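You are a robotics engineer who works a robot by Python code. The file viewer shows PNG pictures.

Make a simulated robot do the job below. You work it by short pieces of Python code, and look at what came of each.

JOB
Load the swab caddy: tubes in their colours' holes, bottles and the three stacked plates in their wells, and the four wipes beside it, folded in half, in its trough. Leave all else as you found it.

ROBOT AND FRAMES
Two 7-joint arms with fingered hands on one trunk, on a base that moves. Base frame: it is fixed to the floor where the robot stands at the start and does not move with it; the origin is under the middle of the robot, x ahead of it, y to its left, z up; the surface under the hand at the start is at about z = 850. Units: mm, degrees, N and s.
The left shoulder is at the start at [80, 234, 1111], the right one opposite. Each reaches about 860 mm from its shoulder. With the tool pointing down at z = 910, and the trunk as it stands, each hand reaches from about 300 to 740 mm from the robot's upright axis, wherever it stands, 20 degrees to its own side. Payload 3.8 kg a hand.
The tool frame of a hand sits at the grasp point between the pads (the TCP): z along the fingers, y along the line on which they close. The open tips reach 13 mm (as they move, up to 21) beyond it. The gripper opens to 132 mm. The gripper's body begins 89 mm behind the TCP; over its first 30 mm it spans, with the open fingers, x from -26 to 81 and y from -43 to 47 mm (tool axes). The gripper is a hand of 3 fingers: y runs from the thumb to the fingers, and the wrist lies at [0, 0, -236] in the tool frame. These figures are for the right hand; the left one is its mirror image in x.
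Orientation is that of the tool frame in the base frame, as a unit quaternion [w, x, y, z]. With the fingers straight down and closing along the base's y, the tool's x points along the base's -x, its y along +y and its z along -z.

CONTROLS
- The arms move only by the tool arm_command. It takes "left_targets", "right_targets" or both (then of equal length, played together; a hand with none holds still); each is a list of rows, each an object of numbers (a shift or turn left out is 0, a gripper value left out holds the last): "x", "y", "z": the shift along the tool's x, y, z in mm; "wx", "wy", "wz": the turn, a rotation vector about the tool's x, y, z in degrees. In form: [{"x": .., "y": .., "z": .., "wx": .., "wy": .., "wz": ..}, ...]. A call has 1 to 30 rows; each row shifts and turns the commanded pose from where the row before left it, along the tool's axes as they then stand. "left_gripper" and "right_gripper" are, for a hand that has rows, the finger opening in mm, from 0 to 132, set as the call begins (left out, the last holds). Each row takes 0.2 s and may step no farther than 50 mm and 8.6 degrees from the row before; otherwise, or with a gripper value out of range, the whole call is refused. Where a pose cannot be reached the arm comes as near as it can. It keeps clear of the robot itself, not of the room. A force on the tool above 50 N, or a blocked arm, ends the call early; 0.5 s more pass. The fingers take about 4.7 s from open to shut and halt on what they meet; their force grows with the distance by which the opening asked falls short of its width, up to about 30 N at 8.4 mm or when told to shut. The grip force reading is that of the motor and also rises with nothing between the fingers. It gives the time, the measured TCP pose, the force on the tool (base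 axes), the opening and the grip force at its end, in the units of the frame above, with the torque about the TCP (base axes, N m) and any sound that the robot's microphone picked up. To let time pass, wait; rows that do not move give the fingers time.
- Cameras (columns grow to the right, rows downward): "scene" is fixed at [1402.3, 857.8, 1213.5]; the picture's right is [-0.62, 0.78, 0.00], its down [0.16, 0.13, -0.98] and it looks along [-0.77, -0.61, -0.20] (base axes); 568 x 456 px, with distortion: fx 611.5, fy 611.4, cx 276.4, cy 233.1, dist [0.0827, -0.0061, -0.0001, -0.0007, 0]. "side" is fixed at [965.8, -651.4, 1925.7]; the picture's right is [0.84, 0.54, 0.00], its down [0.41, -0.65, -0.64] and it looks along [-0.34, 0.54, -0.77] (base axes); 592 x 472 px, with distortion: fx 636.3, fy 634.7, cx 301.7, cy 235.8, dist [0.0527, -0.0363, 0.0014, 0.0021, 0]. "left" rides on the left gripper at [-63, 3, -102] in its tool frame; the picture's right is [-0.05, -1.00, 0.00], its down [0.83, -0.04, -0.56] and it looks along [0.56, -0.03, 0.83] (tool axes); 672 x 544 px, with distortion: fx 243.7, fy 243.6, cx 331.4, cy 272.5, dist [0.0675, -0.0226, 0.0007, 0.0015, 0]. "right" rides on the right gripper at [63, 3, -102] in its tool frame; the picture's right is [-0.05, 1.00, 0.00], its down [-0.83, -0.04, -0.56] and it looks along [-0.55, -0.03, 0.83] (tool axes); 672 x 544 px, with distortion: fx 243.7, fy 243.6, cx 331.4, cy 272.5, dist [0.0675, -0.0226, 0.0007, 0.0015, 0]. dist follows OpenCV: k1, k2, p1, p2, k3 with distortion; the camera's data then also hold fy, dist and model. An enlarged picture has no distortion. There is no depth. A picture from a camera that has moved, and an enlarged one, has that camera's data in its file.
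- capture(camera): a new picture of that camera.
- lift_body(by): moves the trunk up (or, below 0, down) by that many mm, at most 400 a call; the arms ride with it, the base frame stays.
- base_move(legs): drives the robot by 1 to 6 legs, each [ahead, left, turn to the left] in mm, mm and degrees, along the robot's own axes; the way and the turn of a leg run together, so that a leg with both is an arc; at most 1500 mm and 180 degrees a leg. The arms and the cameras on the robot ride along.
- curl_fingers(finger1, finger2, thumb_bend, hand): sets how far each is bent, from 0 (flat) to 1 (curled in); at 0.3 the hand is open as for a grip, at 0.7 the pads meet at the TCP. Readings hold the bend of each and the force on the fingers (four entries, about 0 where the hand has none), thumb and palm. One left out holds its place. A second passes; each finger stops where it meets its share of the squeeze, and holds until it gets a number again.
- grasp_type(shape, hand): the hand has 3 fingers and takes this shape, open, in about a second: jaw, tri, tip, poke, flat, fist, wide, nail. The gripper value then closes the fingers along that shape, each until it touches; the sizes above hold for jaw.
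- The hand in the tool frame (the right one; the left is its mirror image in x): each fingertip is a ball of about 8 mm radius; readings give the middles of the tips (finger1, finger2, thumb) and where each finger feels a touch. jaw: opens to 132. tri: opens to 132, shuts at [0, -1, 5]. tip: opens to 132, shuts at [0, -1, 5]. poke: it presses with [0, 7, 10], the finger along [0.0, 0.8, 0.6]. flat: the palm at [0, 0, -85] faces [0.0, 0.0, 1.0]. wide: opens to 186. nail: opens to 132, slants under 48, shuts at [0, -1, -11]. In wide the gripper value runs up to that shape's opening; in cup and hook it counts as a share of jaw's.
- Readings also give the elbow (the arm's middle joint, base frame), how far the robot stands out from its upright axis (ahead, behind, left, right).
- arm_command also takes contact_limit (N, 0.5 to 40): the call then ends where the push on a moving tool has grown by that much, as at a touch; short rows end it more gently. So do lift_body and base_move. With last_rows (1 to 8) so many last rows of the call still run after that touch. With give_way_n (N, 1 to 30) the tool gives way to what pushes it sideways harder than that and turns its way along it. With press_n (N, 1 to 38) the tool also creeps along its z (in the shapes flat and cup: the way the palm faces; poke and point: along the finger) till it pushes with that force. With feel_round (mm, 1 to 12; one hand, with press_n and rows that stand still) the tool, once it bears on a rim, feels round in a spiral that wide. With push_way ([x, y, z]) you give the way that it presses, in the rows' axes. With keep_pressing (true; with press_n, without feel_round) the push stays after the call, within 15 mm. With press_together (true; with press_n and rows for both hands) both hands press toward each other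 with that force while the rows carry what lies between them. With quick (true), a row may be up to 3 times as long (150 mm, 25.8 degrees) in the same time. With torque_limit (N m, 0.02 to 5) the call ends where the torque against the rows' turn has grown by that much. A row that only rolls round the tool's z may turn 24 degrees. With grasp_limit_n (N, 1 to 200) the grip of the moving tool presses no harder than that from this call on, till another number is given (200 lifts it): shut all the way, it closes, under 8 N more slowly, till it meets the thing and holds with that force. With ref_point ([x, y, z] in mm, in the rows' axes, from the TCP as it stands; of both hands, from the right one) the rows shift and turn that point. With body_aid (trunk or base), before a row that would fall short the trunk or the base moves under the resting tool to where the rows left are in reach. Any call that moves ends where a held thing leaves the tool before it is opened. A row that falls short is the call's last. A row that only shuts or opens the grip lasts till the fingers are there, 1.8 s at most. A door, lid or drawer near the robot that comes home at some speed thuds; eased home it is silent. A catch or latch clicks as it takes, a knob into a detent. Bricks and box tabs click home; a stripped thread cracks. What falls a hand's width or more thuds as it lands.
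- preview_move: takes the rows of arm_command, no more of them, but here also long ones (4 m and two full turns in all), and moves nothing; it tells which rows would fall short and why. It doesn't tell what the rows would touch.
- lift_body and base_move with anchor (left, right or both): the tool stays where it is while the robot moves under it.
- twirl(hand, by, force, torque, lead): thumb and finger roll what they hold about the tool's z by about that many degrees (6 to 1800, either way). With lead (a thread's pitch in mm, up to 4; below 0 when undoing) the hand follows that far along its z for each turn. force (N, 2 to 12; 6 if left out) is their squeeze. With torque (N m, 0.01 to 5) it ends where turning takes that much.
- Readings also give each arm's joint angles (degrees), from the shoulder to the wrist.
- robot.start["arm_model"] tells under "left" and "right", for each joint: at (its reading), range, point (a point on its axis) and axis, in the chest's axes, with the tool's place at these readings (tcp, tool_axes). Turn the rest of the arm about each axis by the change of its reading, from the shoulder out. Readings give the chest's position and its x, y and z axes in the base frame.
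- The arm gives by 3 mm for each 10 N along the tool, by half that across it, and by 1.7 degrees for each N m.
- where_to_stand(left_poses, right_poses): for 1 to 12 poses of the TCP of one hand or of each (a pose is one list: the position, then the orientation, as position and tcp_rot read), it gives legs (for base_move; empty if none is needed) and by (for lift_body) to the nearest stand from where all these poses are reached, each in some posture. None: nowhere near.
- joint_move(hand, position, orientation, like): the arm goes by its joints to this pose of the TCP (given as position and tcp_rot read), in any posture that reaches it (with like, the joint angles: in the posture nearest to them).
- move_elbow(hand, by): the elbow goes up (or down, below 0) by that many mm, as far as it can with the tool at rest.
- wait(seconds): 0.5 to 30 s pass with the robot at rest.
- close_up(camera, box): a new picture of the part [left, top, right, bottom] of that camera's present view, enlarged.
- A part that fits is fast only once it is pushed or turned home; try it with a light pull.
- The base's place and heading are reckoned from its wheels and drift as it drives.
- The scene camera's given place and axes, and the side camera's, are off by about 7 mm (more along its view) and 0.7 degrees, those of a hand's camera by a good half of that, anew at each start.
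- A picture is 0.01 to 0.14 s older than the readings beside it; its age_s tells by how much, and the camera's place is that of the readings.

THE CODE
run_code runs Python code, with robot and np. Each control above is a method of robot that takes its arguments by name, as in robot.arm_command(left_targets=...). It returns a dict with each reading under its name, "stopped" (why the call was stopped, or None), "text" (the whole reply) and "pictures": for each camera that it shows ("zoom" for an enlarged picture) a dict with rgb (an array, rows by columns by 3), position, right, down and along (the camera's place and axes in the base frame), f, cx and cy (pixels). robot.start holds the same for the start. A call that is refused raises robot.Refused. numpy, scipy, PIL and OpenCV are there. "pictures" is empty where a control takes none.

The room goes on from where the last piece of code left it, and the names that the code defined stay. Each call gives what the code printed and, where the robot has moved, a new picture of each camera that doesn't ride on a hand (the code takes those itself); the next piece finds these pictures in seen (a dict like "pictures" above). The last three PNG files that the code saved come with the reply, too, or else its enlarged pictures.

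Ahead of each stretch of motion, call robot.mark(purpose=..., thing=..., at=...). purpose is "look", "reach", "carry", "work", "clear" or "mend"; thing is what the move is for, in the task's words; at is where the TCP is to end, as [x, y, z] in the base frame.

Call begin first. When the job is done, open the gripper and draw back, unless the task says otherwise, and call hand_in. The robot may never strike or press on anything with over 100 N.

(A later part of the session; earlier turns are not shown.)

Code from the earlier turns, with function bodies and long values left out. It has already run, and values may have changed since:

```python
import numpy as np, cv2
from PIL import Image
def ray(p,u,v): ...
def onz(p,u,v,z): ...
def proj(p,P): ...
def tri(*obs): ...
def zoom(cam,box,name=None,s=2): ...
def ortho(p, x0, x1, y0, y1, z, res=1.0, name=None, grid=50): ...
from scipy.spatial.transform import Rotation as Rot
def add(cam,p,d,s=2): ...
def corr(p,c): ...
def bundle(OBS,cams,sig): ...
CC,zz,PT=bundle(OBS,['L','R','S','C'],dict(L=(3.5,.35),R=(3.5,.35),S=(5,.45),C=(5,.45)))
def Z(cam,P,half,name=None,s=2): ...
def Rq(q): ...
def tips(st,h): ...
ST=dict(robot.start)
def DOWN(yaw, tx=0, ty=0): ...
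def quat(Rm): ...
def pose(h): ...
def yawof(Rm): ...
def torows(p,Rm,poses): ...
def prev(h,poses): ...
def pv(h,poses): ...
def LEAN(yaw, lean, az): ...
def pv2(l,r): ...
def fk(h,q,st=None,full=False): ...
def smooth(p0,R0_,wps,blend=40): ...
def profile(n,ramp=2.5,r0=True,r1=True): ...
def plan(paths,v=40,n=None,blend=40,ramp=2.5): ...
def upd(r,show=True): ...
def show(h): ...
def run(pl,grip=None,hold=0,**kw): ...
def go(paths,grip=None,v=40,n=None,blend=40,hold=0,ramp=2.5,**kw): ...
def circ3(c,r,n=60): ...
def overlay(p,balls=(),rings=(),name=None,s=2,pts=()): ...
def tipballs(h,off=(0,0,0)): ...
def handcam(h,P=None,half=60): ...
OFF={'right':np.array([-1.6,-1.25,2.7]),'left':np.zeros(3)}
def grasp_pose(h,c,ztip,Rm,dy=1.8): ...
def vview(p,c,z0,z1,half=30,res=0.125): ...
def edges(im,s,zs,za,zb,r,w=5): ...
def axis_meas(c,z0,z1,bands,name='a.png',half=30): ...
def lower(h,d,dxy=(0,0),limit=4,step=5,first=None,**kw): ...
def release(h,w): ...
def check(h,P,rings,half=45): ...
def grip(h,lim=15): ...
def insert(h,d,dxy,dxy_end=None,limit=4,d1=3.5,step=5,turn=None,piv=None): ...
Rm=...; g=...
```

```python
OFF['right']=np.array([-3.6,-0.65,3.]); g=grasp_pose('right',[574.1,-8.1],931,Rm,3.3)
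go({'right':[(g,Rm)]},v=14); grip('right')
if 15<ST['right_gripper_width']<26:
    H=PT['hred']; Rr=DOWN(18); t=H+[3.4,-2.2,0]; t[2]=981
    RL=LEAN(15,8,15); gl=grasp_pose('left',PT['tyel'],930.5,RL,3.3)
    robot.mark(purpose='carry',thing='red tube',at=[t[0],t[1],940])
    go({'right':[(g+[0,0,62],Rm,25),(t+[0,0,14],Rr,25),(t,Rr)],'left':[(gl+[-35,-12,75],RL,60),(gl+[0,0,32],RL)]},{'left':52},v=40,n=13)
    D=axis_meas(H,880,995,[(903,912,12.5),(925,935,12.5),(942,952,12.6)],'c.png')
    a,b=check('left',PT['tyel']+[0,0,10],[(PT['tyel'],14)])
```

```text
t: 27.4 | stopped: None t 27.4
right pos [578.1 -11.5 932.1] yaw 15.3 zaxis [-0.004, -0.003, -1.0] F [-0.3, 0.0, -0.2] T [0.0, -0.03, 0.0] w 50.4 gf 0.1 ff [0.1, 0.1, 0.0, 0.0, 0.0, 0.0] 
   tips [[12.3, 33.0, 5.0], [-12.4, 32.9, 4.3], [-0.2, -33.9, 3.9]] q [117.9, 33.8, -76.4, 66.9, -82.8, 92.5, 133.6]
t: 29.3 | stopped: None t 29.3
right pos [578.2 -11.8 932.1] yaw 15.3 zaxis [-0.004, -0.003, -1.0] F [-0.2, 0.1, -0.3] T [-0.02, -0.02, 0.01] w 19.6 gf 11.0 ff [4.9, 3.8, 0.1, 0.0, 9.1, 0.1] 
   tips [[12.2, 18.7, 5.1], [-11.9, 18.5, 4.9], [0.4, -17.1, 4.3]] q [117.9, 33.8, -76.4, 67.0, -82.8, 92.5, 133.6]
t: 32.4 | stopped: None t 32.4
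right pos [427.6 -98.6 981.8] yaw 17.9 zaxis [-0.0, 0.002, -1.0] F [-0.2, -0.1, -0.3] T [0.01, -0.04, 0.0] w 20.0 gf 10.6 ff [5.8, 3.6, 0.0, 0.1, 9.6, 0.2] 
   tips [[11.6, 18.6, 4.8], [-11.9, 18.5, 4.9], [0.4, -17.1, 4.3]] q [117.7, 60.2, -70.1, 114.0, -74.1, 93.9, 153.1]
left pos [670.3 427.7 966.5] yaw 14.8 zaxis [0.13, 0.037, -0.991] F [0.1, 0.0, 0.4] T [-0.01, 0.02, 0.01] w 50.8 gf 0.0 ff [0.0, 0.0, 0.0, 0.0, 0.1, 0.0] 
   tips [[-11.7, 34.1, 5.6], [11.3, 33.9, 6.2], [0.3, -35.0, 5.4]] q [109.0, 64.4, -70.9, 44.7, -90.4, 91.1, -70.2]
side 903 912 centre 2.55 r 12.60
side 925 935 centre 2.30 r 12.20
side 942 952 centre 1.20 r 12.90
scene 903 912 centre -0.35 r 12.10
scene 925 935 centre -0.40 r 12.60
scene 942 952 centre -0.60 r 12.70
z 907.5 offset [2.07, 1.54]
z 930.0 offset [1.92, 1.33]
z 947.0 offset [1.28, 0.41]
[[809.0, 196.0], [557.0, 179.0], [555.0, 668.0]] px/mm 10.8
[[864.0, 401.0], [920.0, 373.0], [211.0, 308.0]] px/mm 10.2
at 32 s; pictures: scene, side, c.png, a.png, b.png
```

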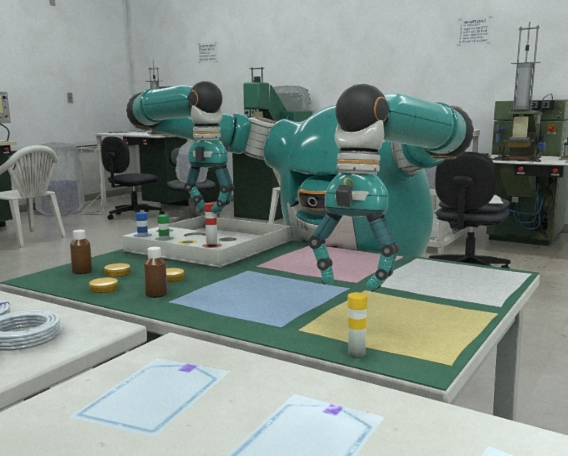

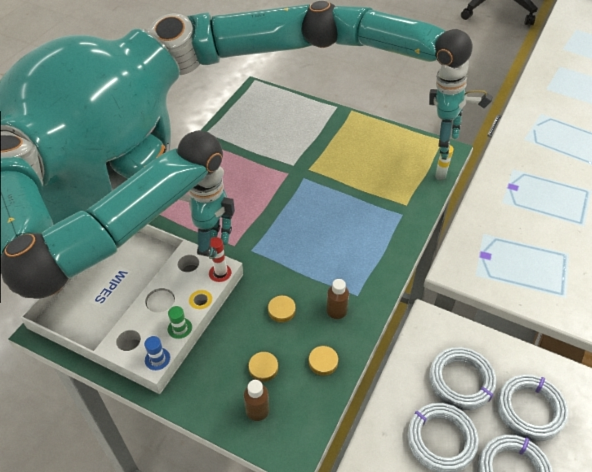

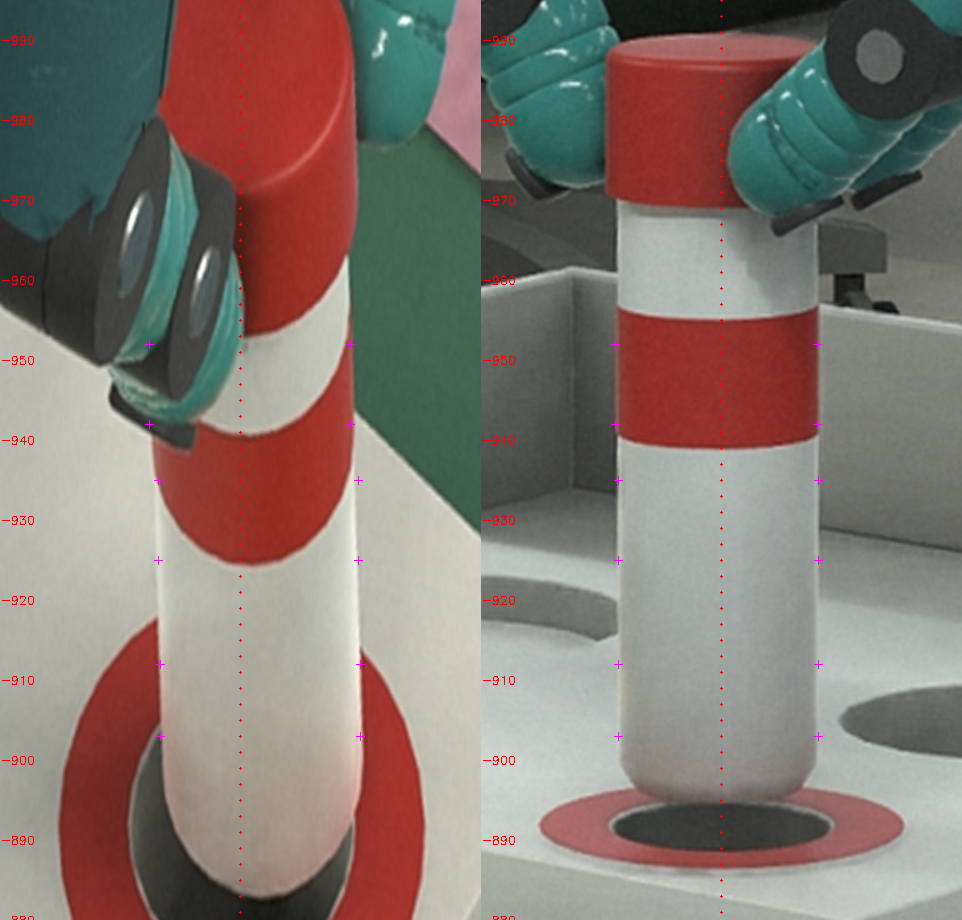

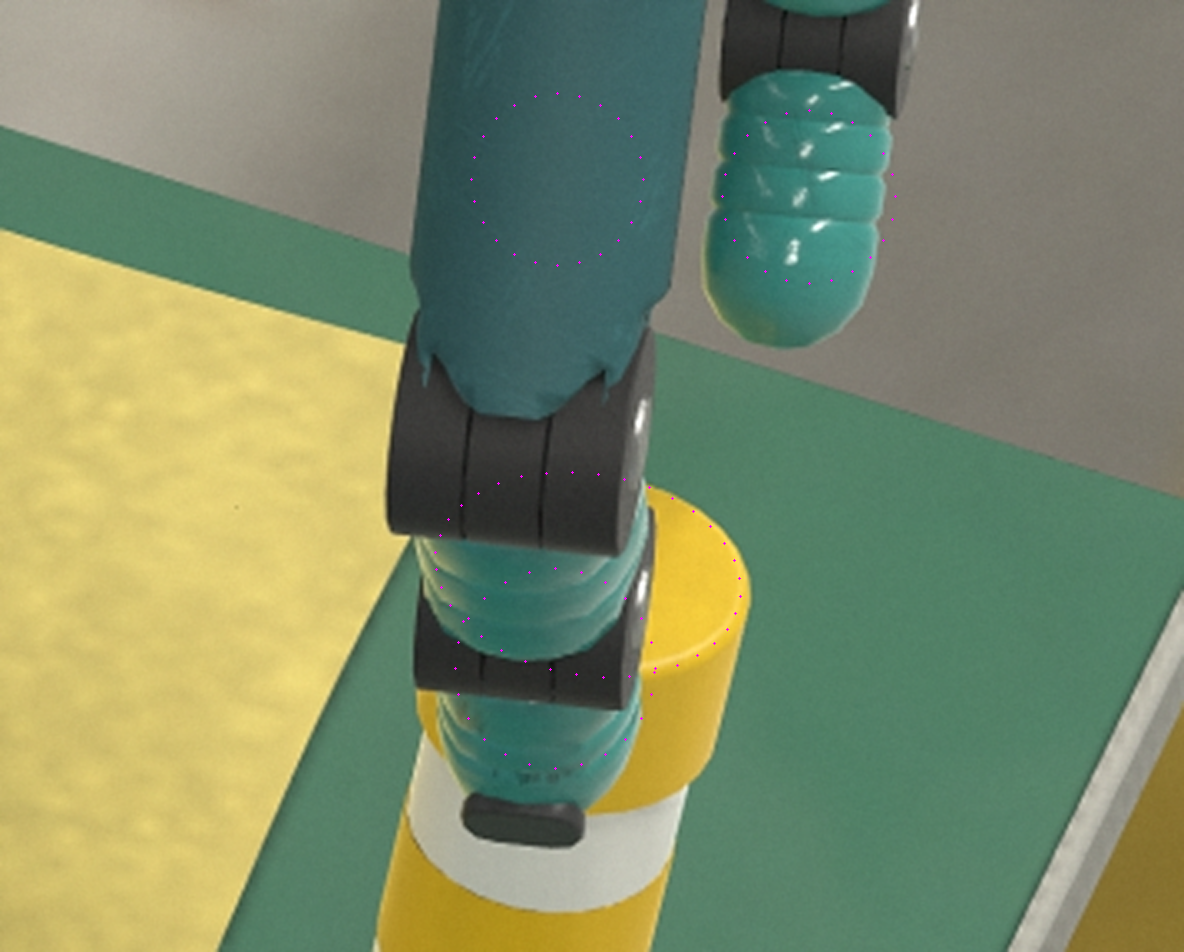

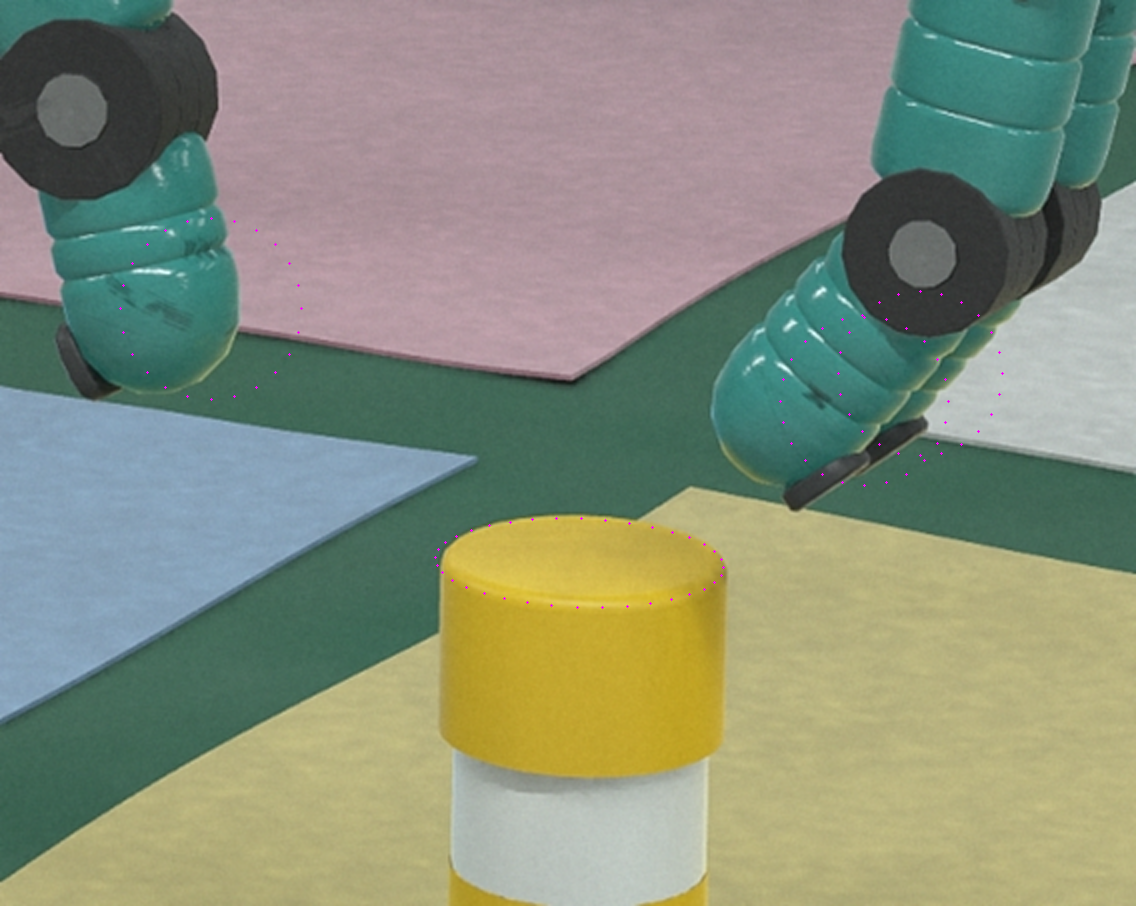

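```python
def px2mm(a,b,P,da,db):
    J=[]
    for p in(a,b):
        u0=proj(p,P)[0]; J.append(np.array([(proj(p,np.array(P)+e)[0]-u0)*2 for e in np.eye(3)]).T)
    J=np.vstack(J); y=np.array([*da,*db],float); x=np.linalg.lstsq(J,y,rcond=None)[0]; print('shift',x,'res px',J@x-y); return x
OFF['left']=OFF['left']+px2mm(a,b,pose('left')[0],(-19,58),(-65,0))
ty=PT['tyel']+px2mm(a,b,PT['tyel'],(8,4),(2,0))
r=insert('right',45,(-2.0,-1.55),(-1.7,-1.1))
```

```text
shift [ 1.3 -6.8 -1.1] res px [-0.4 -2.3 -1.8  1.9]
shift [ 0.6  0.3 -0. ] res px [-0.7 -3.2 -2.5  2.5]
t: 35.1 | stopped: stopped in row 10 (right hand): the force on the tool changed by as much as was asked; the commanded pose now lies on the row's line, as far along as the tool got t 35.1
right pos [425.6 -99.3 940.3] yaw 18.1 zaxis [-0.0, 0.002, -1.0] F [0.2, 0.0, 0.9] T [0.0, 0.03, 0.01] w 20.5 gf 12.9 ff [7.1, 4.4, 0.0, 0.0, 11.6, 0.1] 
   tips [[11.6, 18.6, 4.8], [-11.9, 18.5, 4.9], [0.4, -17.1, 4.3]] q [113.5, 59.8, -72.1, 116.5, -78.8, 90.4, 154.2]
at 35 s; pictures: scene, side
```

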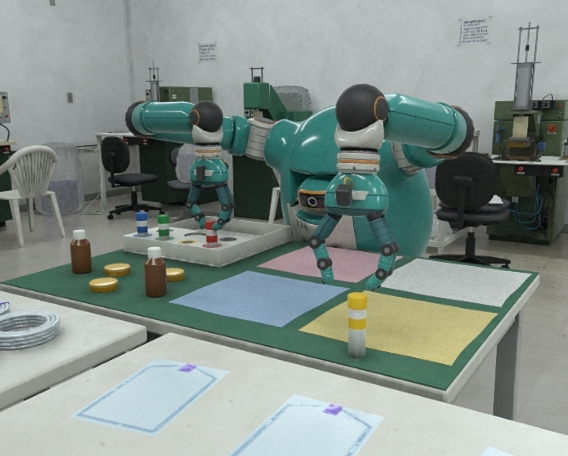

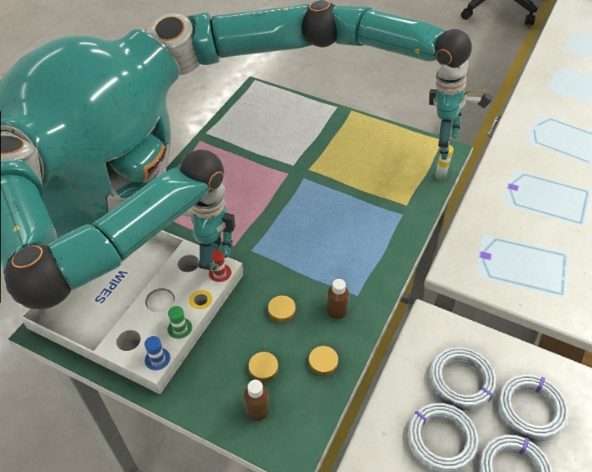

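```python
p,Rr=pose('right'); robot.mark(purpose='clear',thing='red tube',at=[p[0],p[1],985]); release('right',50)
OFF['right']=np.array([-3.5,0.7,3.]); Rm=DOWN(10); g2=grasp_pose('right',PT['b2'],901,Rm,2.0)
gl=grasp_pose('left',ty,930.5,RL,3.0)
robot.mark(purpose='reach',thing='yellow tube',at=gl.tolist())
go({'right':[(p+[0,0,50],Rr,22),(g2+[0,0,85],Rm,35),(g2+[0,0,36],Rm)],'left':[(gl+[0,0,18],RL,15),(gl,RL)]},{'right':66},v=42)
grip('left')
a=Z('side',[670,431,905],60,'a.png'); b=Z('scene',[670,431,905],60,'b.png')
RL2=LEAN(-30,8,-30); H=PT['hyel']
print(pv('left',[(gl+[-10,-5,30],RL),([540,150,1000],LEAN(-10,8,-10)),([431,-168,998],RL2),([431,-168,940],RL2)]))
```

```text
t: 36.5 | stopped: None t 36.5
t: 39.0 | stopped: None t 39.0
right pos [ 645.1 -282.7  939.7] yaw 10.0 zaxis [0.002, 0.0, -1.0] F [-0.1, 0.4, -0.2] T [-0.08, -0.01, 0.01] w 65.1 gf 0.1 ff [0.1, 0.0, 0.0, 0.1, 0.0, 0.0] 
   tips [[12.4, 38.7, 5.2], [-11.7, 41.3, 5.5], [0.8, -41.7, 3.7]] q [109.9, 57.3, -73.0, 58.1, -85.5, 94.9, 105.5]
left pos [670.2 435.5 935.4] yaw 14.8 zaxis [0.134, 0.037, -0.99] F [0.0, 0.1, 0.2] T [-0.03, 0.01, 0.01] w 50.8 gf 0.0 ff [0.1, 0.0, 0.0, 0.0, 0.0, 0.0] 
   tips [[-11.7, 34.1, 5.6], [11.3, 33.9, 6.2], [0.3, -35.0, 5.4]] q [105.5, 64.9, -70.8, 45.9, -90.2, 87.8, -70.2]
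t: 40.7 | stopped: None t 40.7
left pos [670.2 435.4 935.5] yaw 14.8 zaxis [0.134, 0.037, -0.99] F [0.0, 0.0, 0.1] T [-0.02, -0.01, 0.01] w 18.2 gf 15.5 ff [7.0, 7.7, 0.1, 0.1, 14.9, 0.0] 
   tips [[-12.0, 18.1, 5.4], [12.3, 18.2, 4.6], [-0.1, -17.4, 4.2]] q [105.5, 64.8, -70.8, 45.9, -90.2, 87.8, -70.2]
every row is in reach
at 41 s; pictures: scene, side, a.png, b.png
```

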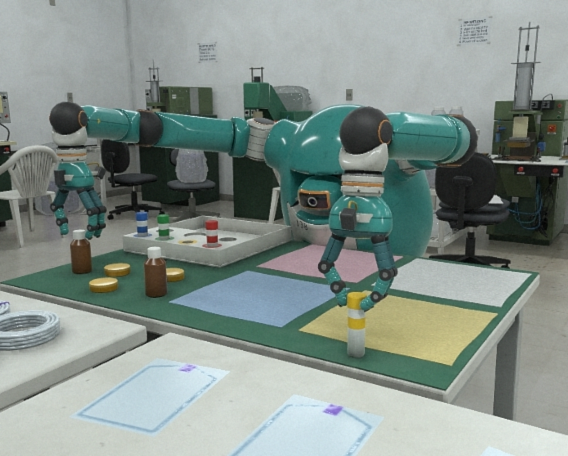

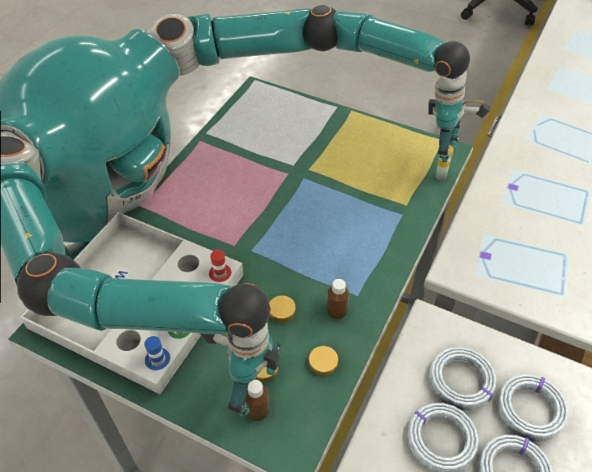

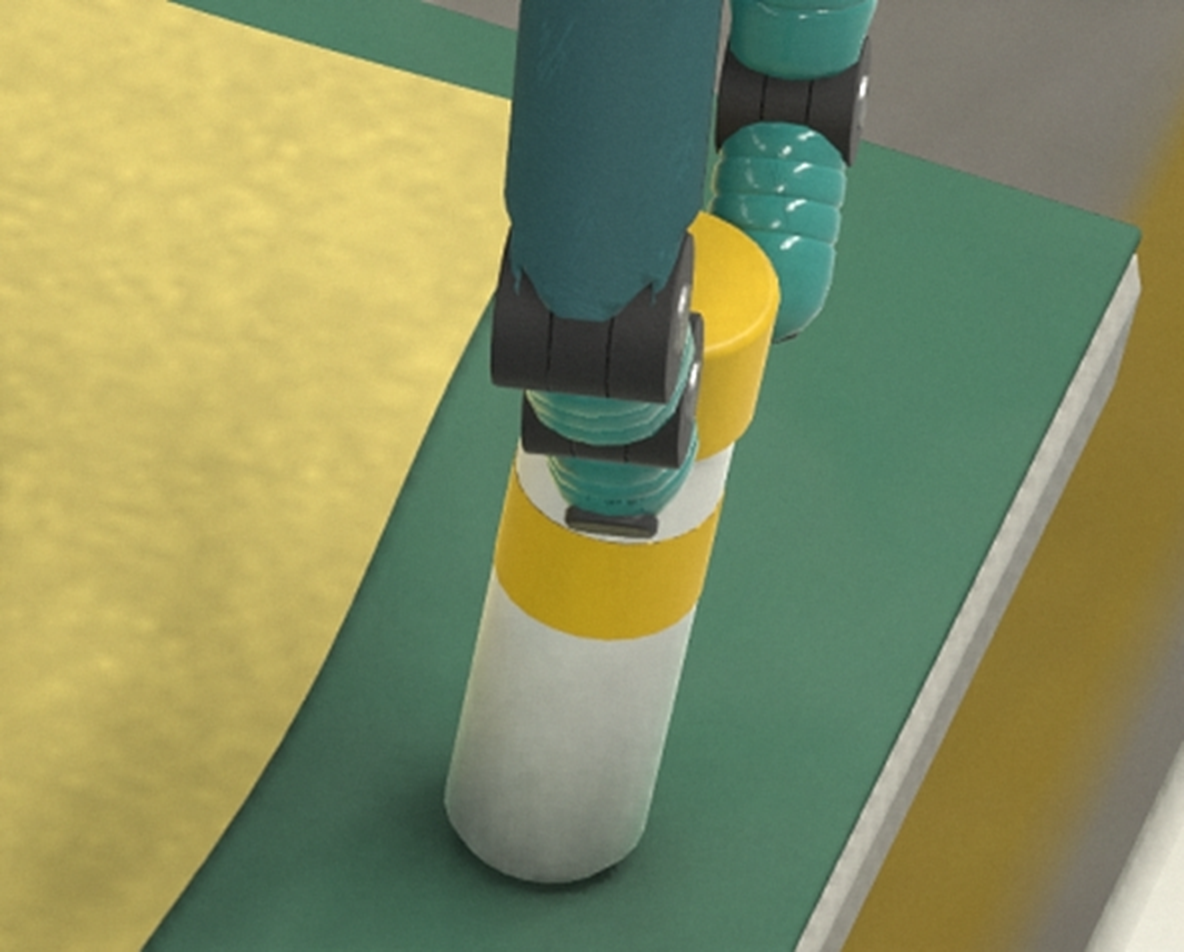

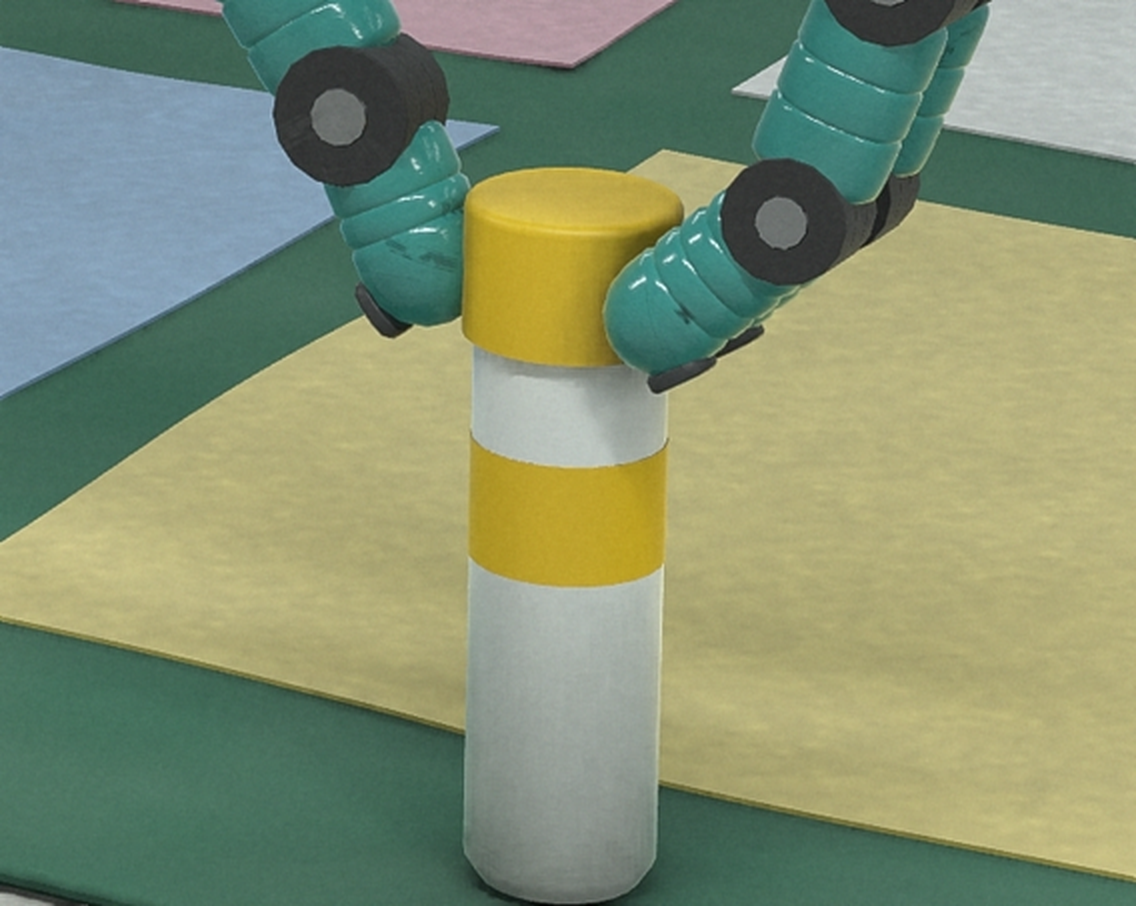

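```python
t=grasp_pose('left',H,930.5+49,RL2,3.0)+OFF['left']-np.array([-2,-4,0]); print(t)
robot.mark(purpose='carry',thing='yellow tube',at=[t[0],t[1],941])
W=[(gl+[-8,-4,45],RL,25),([540,170,1050],LEAN(-8,8,-8),90),(t+[0,0,72],RL2,35),(t,RL2)]
print(pv('left',plan({'left':W},v=44)['left']))
go({'left':W},v=44)
D=axis_meas(H,880,995,[(903,912,12.5),(925,935,12.5),(942,952,12.6)],'a.png')
c=handcam('left',H+[0,0,30],70); overlay(c,[],[(H,22.8)],'b.png');
```

```text
[ 431.5 -166.5  984. ]
every row is in reach
t: 45.1 | stopped: None t 45.1
left pos [ 434.  -167.9  985.4] yaw -29.5 zaxis [0.12, -0.071, -0.99] F [0.2, 0.2, -0.1] T [-0.06, 0.03, 0.0] w 18.2 gf 15.0 ff [6.9, 7.7, 0.0, 0.1, 14.9, 0.0] 
   tips [[-12.0, 18.1, 5.4], [12.3, 18.2, 4.6], [-0.1, -17.4, 4.2]] q [127.2, 16.9, -70.7, 79.4, -85.6, 91.3, -28.9]
side 903 912 centre -4.70 r 12.80
side 925 935 centre 4.95 r 12.30
side 942 952 centre -0.65 r 12.40
scene 903 912 centre -1.30 r 12.30
scene 925 935 centre -1.10 r 12.60
scene 942 952 centre -0.85 r 12.70
z 907.5 offset [-2.26, -4.29]
z 930.0 offset [4.21, 2.87]
z 947.0 offset [0.19, -1.04]
at 45 s; pictures: scene, side, a.png, b.png
```

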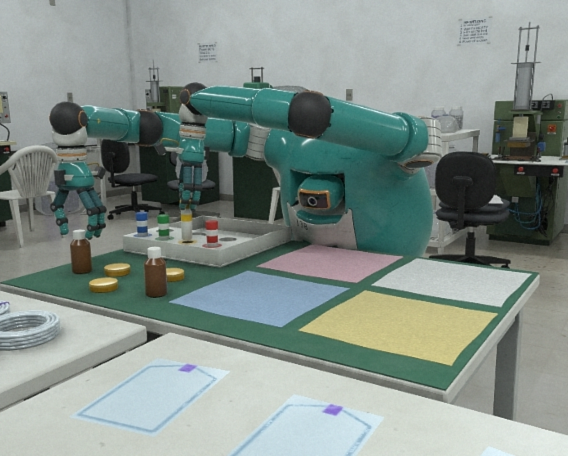

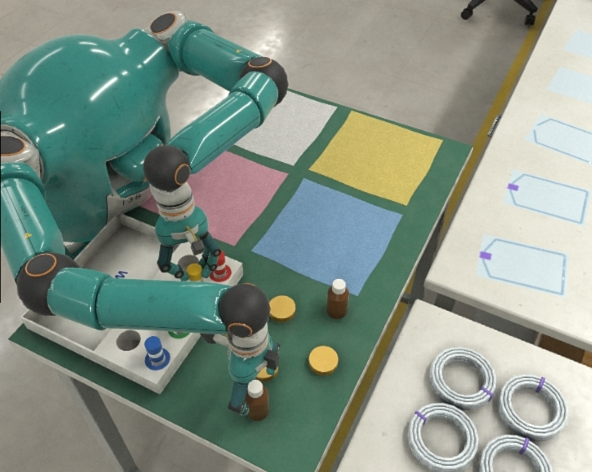

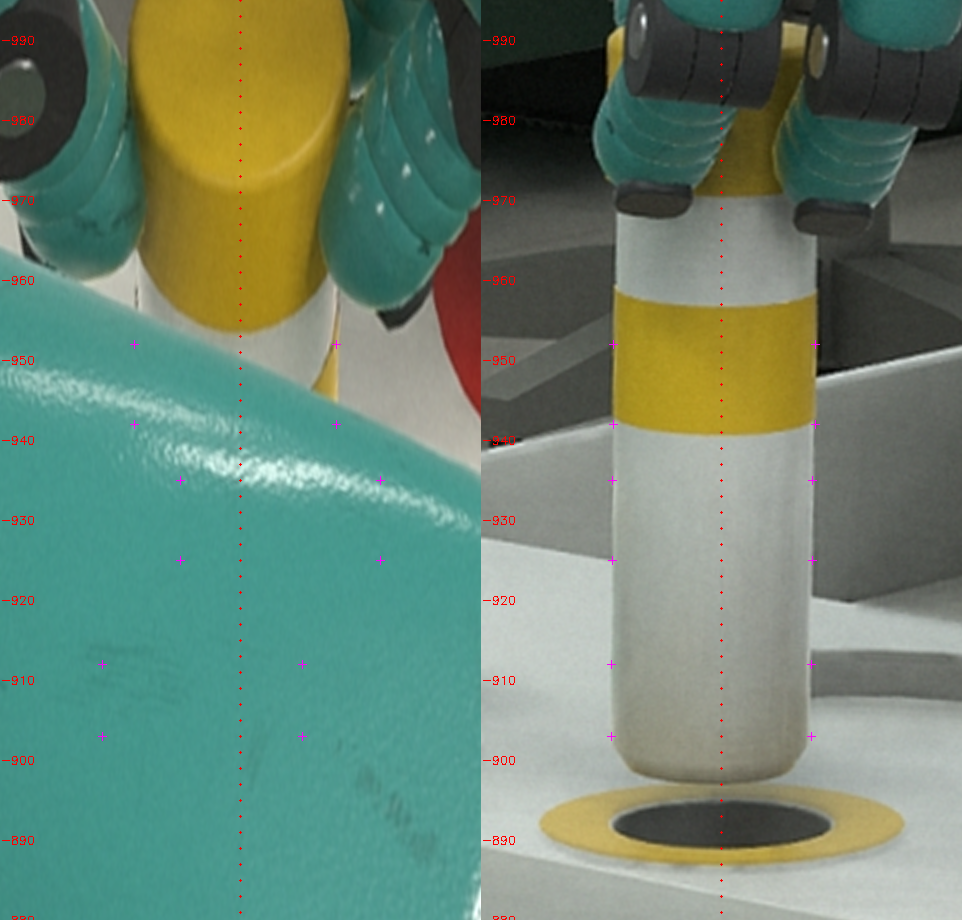

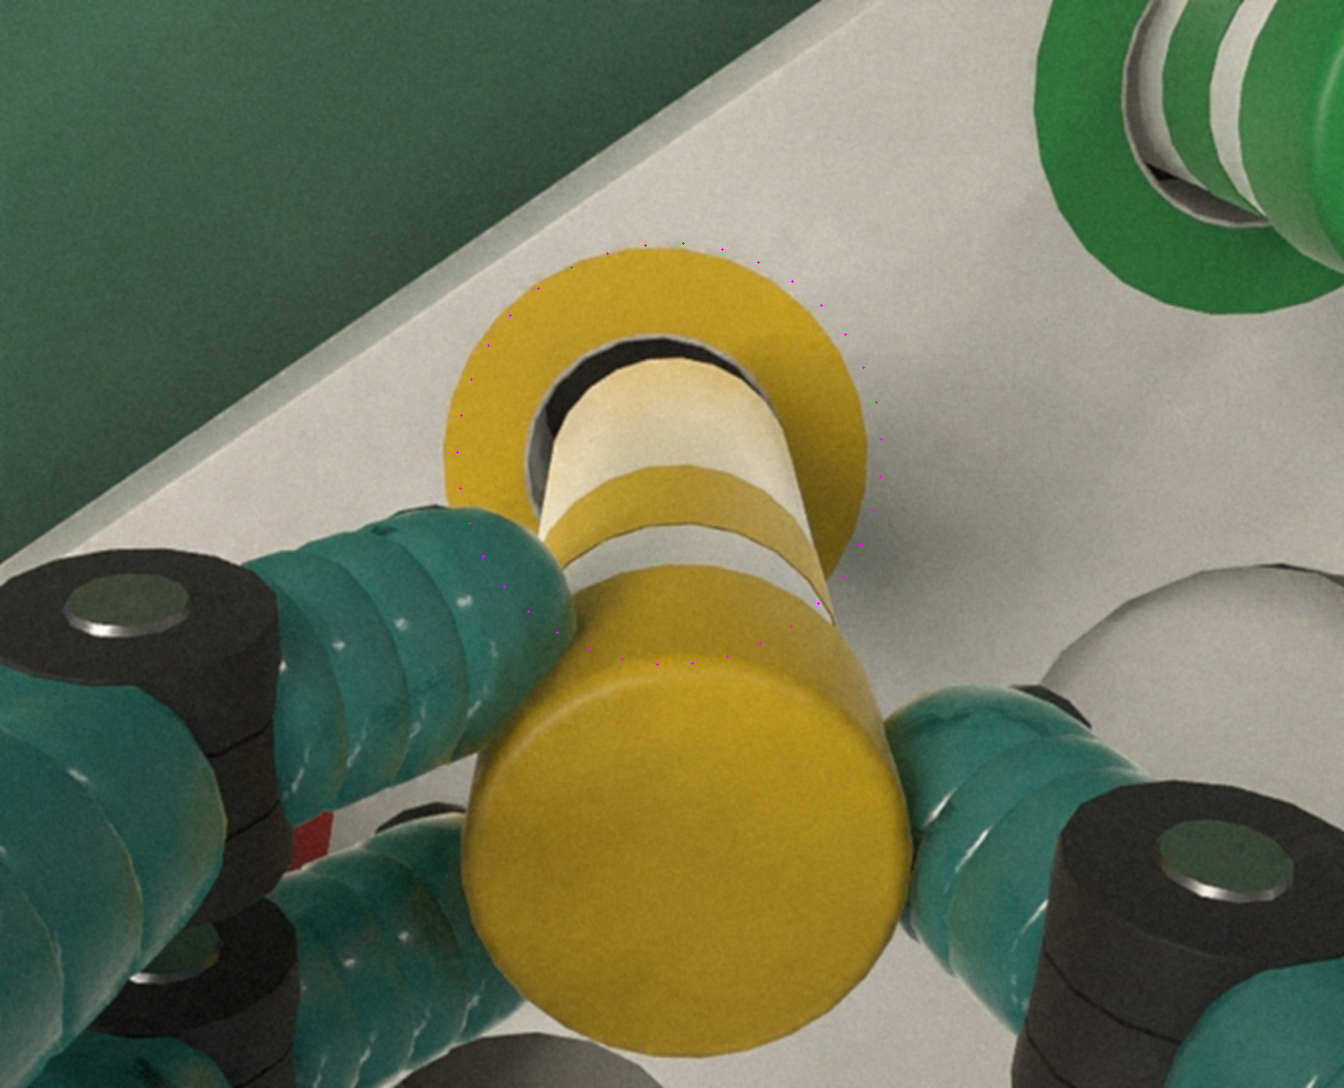

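```python
r=insert('left',47,(-0.3,1.65),(-0.3,1.3))
b=Z('scene',[435,-190,910],130,'a.png')
```

```text
t: 47.9 | stopped: stopped in row 10 (left hand): the force on the tool changed by as much as was asked; the commanded pose now lies on the row's line, as far along as the tool got t 47.9
left pos [ 433.2 -166.4  943. ] yaw -29.5 zaxis [0.12, -0.071, -0.99] F [-0.3, 0.1, 1.3] T [-0.02, -0.04, 0.0] w 18.2 gf 14.8 ff [7.3, 8.3, 0.0, 0.0, 15.6, 0.0] 
   tips [[-12.0, 18.1, 5.4], [12.3, 18.2, 4.6], [-0.1, -17.4, 4.2]] q [123.5, 16.6, -73.4, 82.1, -88.7, 88.0, -27.2]
at 48 s; pictures: scene, side, a.png
```

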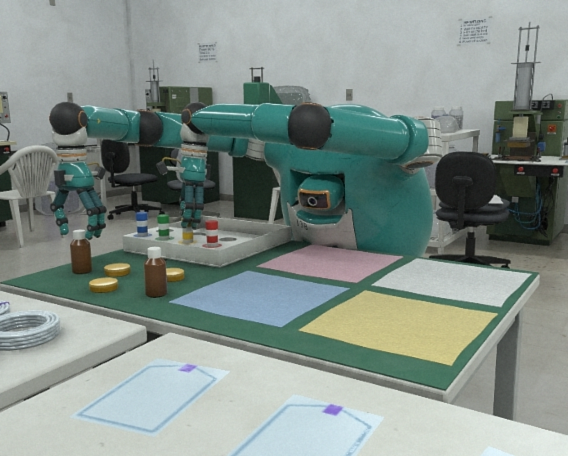

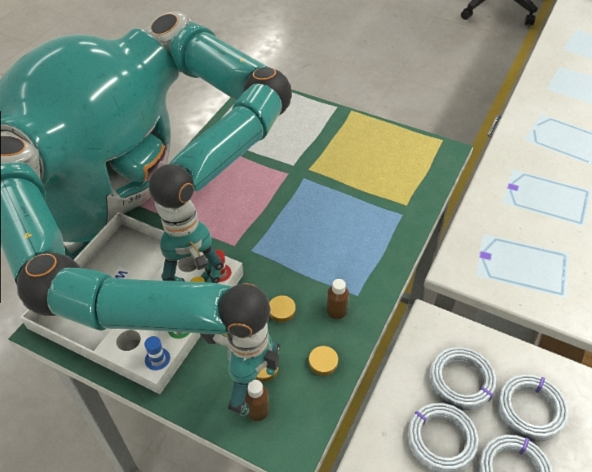

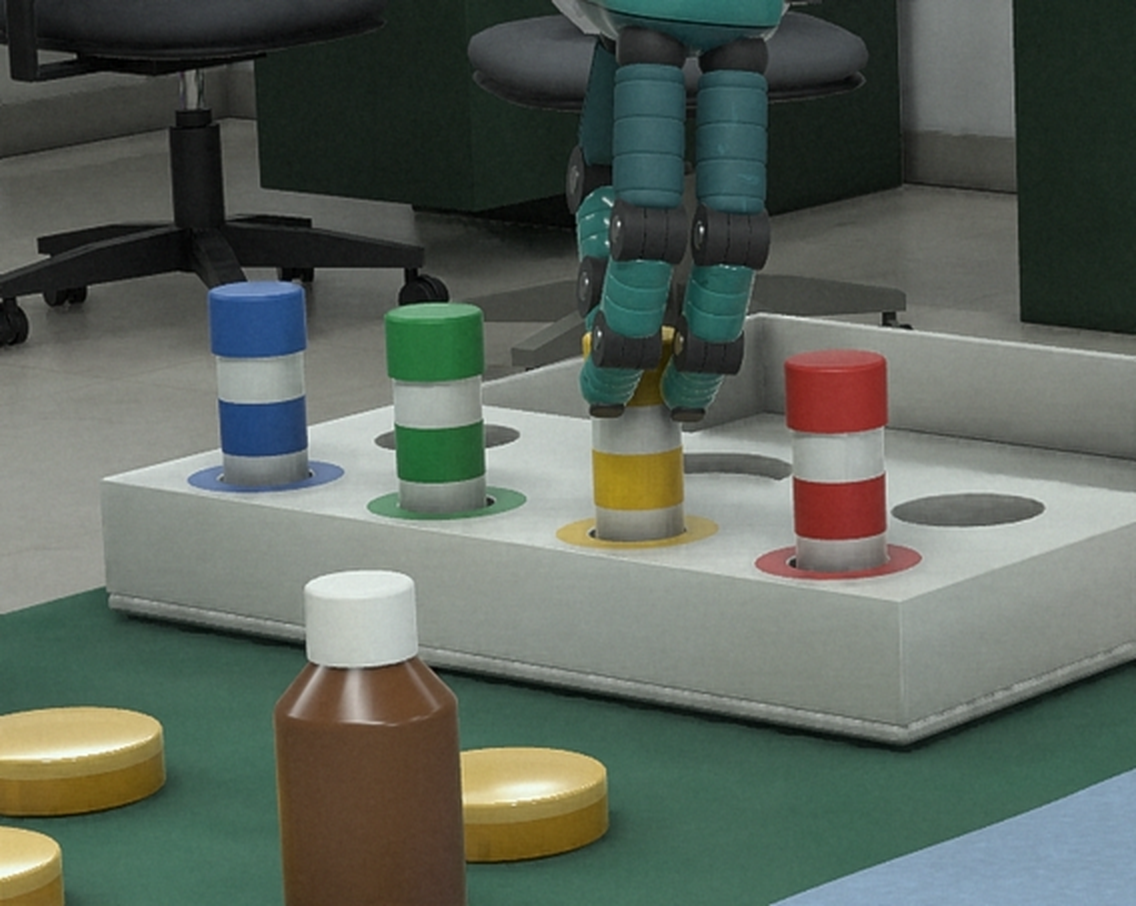

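```python
a,b=check('right',PT['b2']+[0,0,-8],[(PT['b2'],12.35),(PT['b2']+[0,0,-32],21)],52)
```

```text
[[633.0, 150.0], [846.0, 208.0], [405.0, 829.0]] px/mm 9.4
[[922.0, 446.0], [774.0, 494.0], [293.0, 385.0]] px/mm 9.3
at 48 s; pictures: a.png, b.png
```

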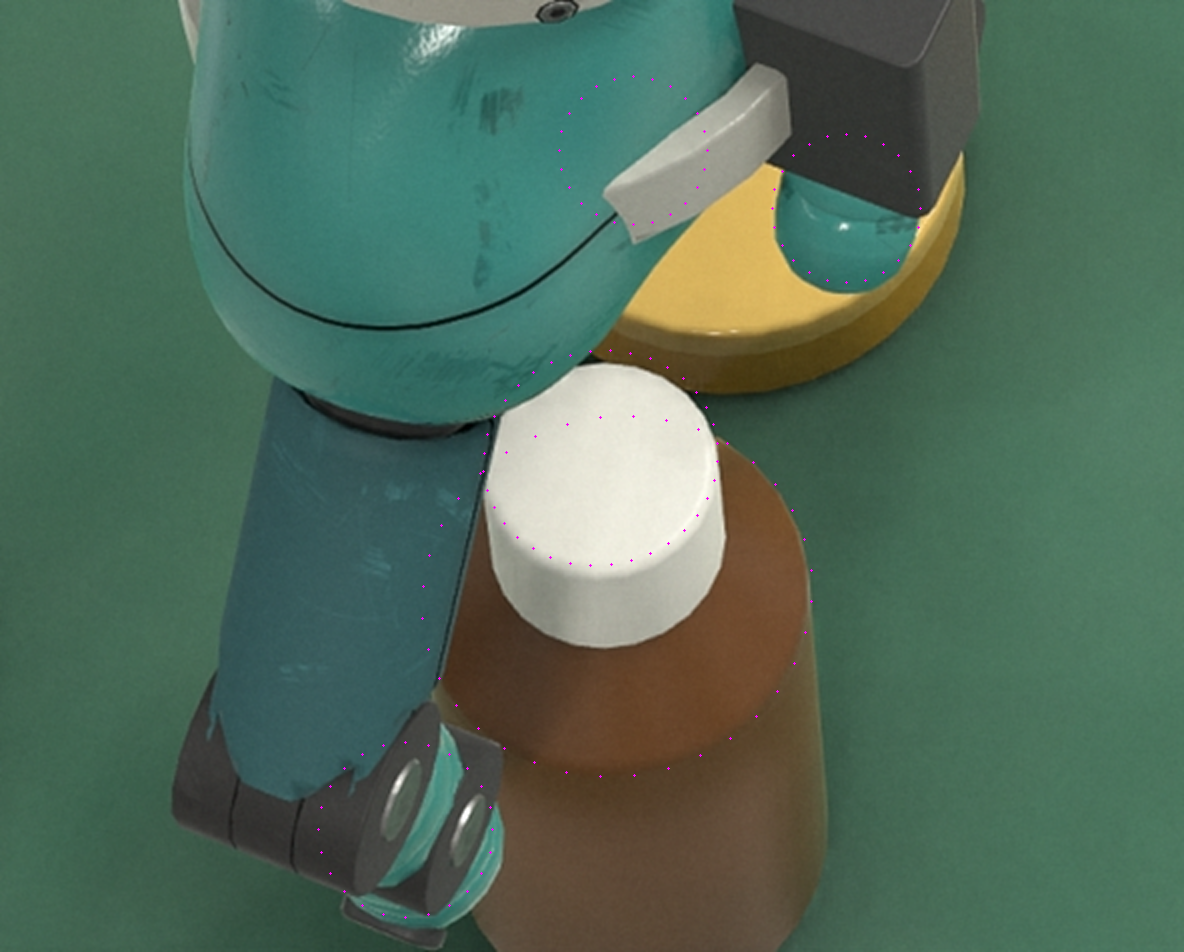

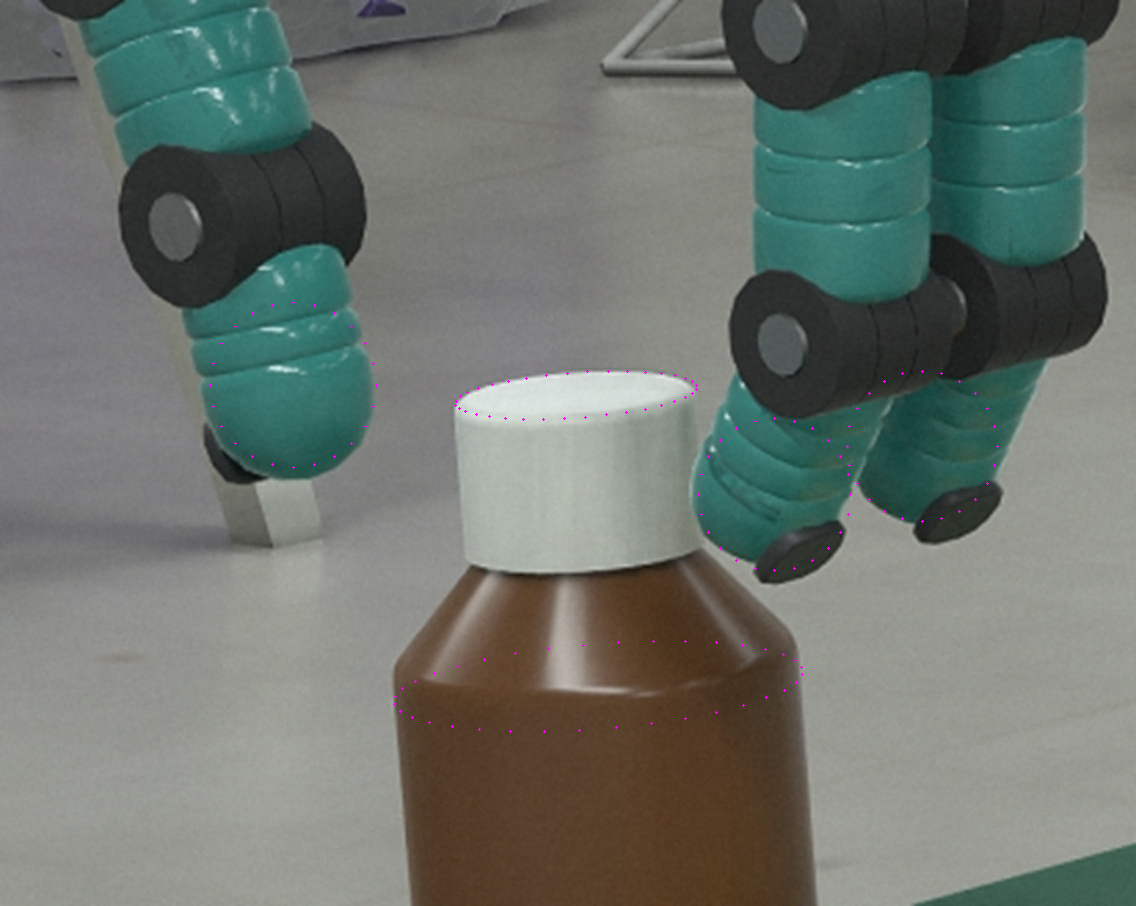

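```python
OFF['right']=OFF['right']+px2mm(a,b,pose('right')[0],(5,14),(-3,4)); c2=PT['b2']+px2mm(a,b,PT['b2'],(0,10),(-3,0))
p,Rl=pose('left'); robot.mark(purpose='clear',thing='yellow tube',at=[470,300,1020]); release('left',46)
Rm=DOWN(10); g2=grasp_pose('right',c2,903,Rm,1.3)
WL=[(p+[0,0,60],Rl,28),([470,100,1020],DOWN(45),100),([470,300,1020],DOWN(95))]
go({'left':WL},v=46)
robot.mark(purpose='reach',thing='bottle',at=g2.tolist())
go({'right':[(g2,Rm)]},v=15); grip('right')
if 32<ST['right_gripper_width']<44:
    H=PT['hw2']; Rr=DOWN(10); t=H+(g2-c2); t[2]=g2[2]+49
    robot.mark(purpose='carry',thing='bottle',at=[t[0],t[1],g2[2]+9])
    go({'right':[(g2+[-5,0,116],Rm,70),(t+[0,0,70],Rr,30),(t,Rr)]},v=40)
    D=axis_meas(H,880,995,[(903,912,20.8),(918,928,20.8),(932,940,20.8)],half=36)
```

```text
shift [ 0.6 -0.5 -0.7] res px [-2.3 -4.5 -4.3  2.6]
shift [ 0.3 -0.7 -0.2] res px [-1.4 -2.9 -2.7  1.7]
t: 49.0 | stopped: None t 49.0
t: 53.4 | stopped: None t 53.4
left pos [ 471.8  301.  1020.1] yaw 94.9 zaxis [0.002, -0.004, -1.0] F [0.1, 0.5, 0.0] T [-0.09, 0.01, 0.0] w 44.4 gf 0.1 ff [0.1, 0.0, 0.0, 0.0, 0.1, 0.0] 
   tips [[-12.1, 31.4, 6.2], [12.4, 30.6, 6.1], [-0.1, -32.1, 4.2]] q [113.8, 86.9, -69.6, 105.4, -72.0, 99.1, 51.6]
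t: 54.7 | stopped: None t 54.7
right pos [ 645.4 -281.2  905.3] yaw 10.0 zaxis [0.002, -0.002, -1.0] F [-0.1, -0.1, 0.1] T [0.01, -0.02, 0.0] w 65.1 gf 0.0 ff [0.1, 0.0, 0.1, 0.1, 0.0, 0.2] 
   tips [[12.4, 38.7, 5.2], [-11.7, 41.3, 5.5], [0.8, -41.7, 3.7]] q [106.6, 56.9, -73.4, 59.3, -86.4, 91.4, 106.2]
t: 56.6 | stopped: None t 56.6
right pos [ 644.9 -281.7  905.4] yaw 10.0 zaxis [0.002, 0.0, -1.0] F [-0.3, 0.0, -0.1] T [-0.02, -0.04, 0.0] w 34.5 gf 14.5 ff [7.1, 6.8, 0.0, 0.0, 14.2, 0.1] 
   tips [[12.0, 25.3, 5.2], [-11.9, 24.6, 5.2], [-0.4, -25.3, 4.0]] q [106.5, 57.0, -73.4, 59.4, -86.3, 91.4, 106.2]
t: 59.6 | stopped: None t 59.6
right pos [ 378.4 -311.9  953.8] yaw 10.0 zaxis [-0.002, 0.002, -1.0] F [0.1, -0.2, -0.7] T [0.03, 0.02, 0.0] w 34.5 gf 14.8 ff [7.1, 6.6, 0.1, 0.1, 13.9, 0.1] 
   tips [[12.0, 25.3, 5.2], [-11.9, 24.6, 5.2], [-0.4, -25.3, 4.0]] q [102.0, 101.4, -66.9, 129.2, -73.1, 87.7, 132.9]
side 903 912 centre -0.65 r 20.40
side 918 928 centre -0.15 r 20.40
side 932 940 centre -0.40 r 21.10
scene 903 912 centre -0.70 r 20.70
scene 918 928 centre -0.45 r 20.60
scene 932 940 centre -0.00 r 20.50
z 907.5 offset [0.18, -0.86]
z 923.0 offset [0.3, -0.34]
z 936.0 offset [-0.27, -0.31]
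at 60 s; pictures: scene, side, a.png
```

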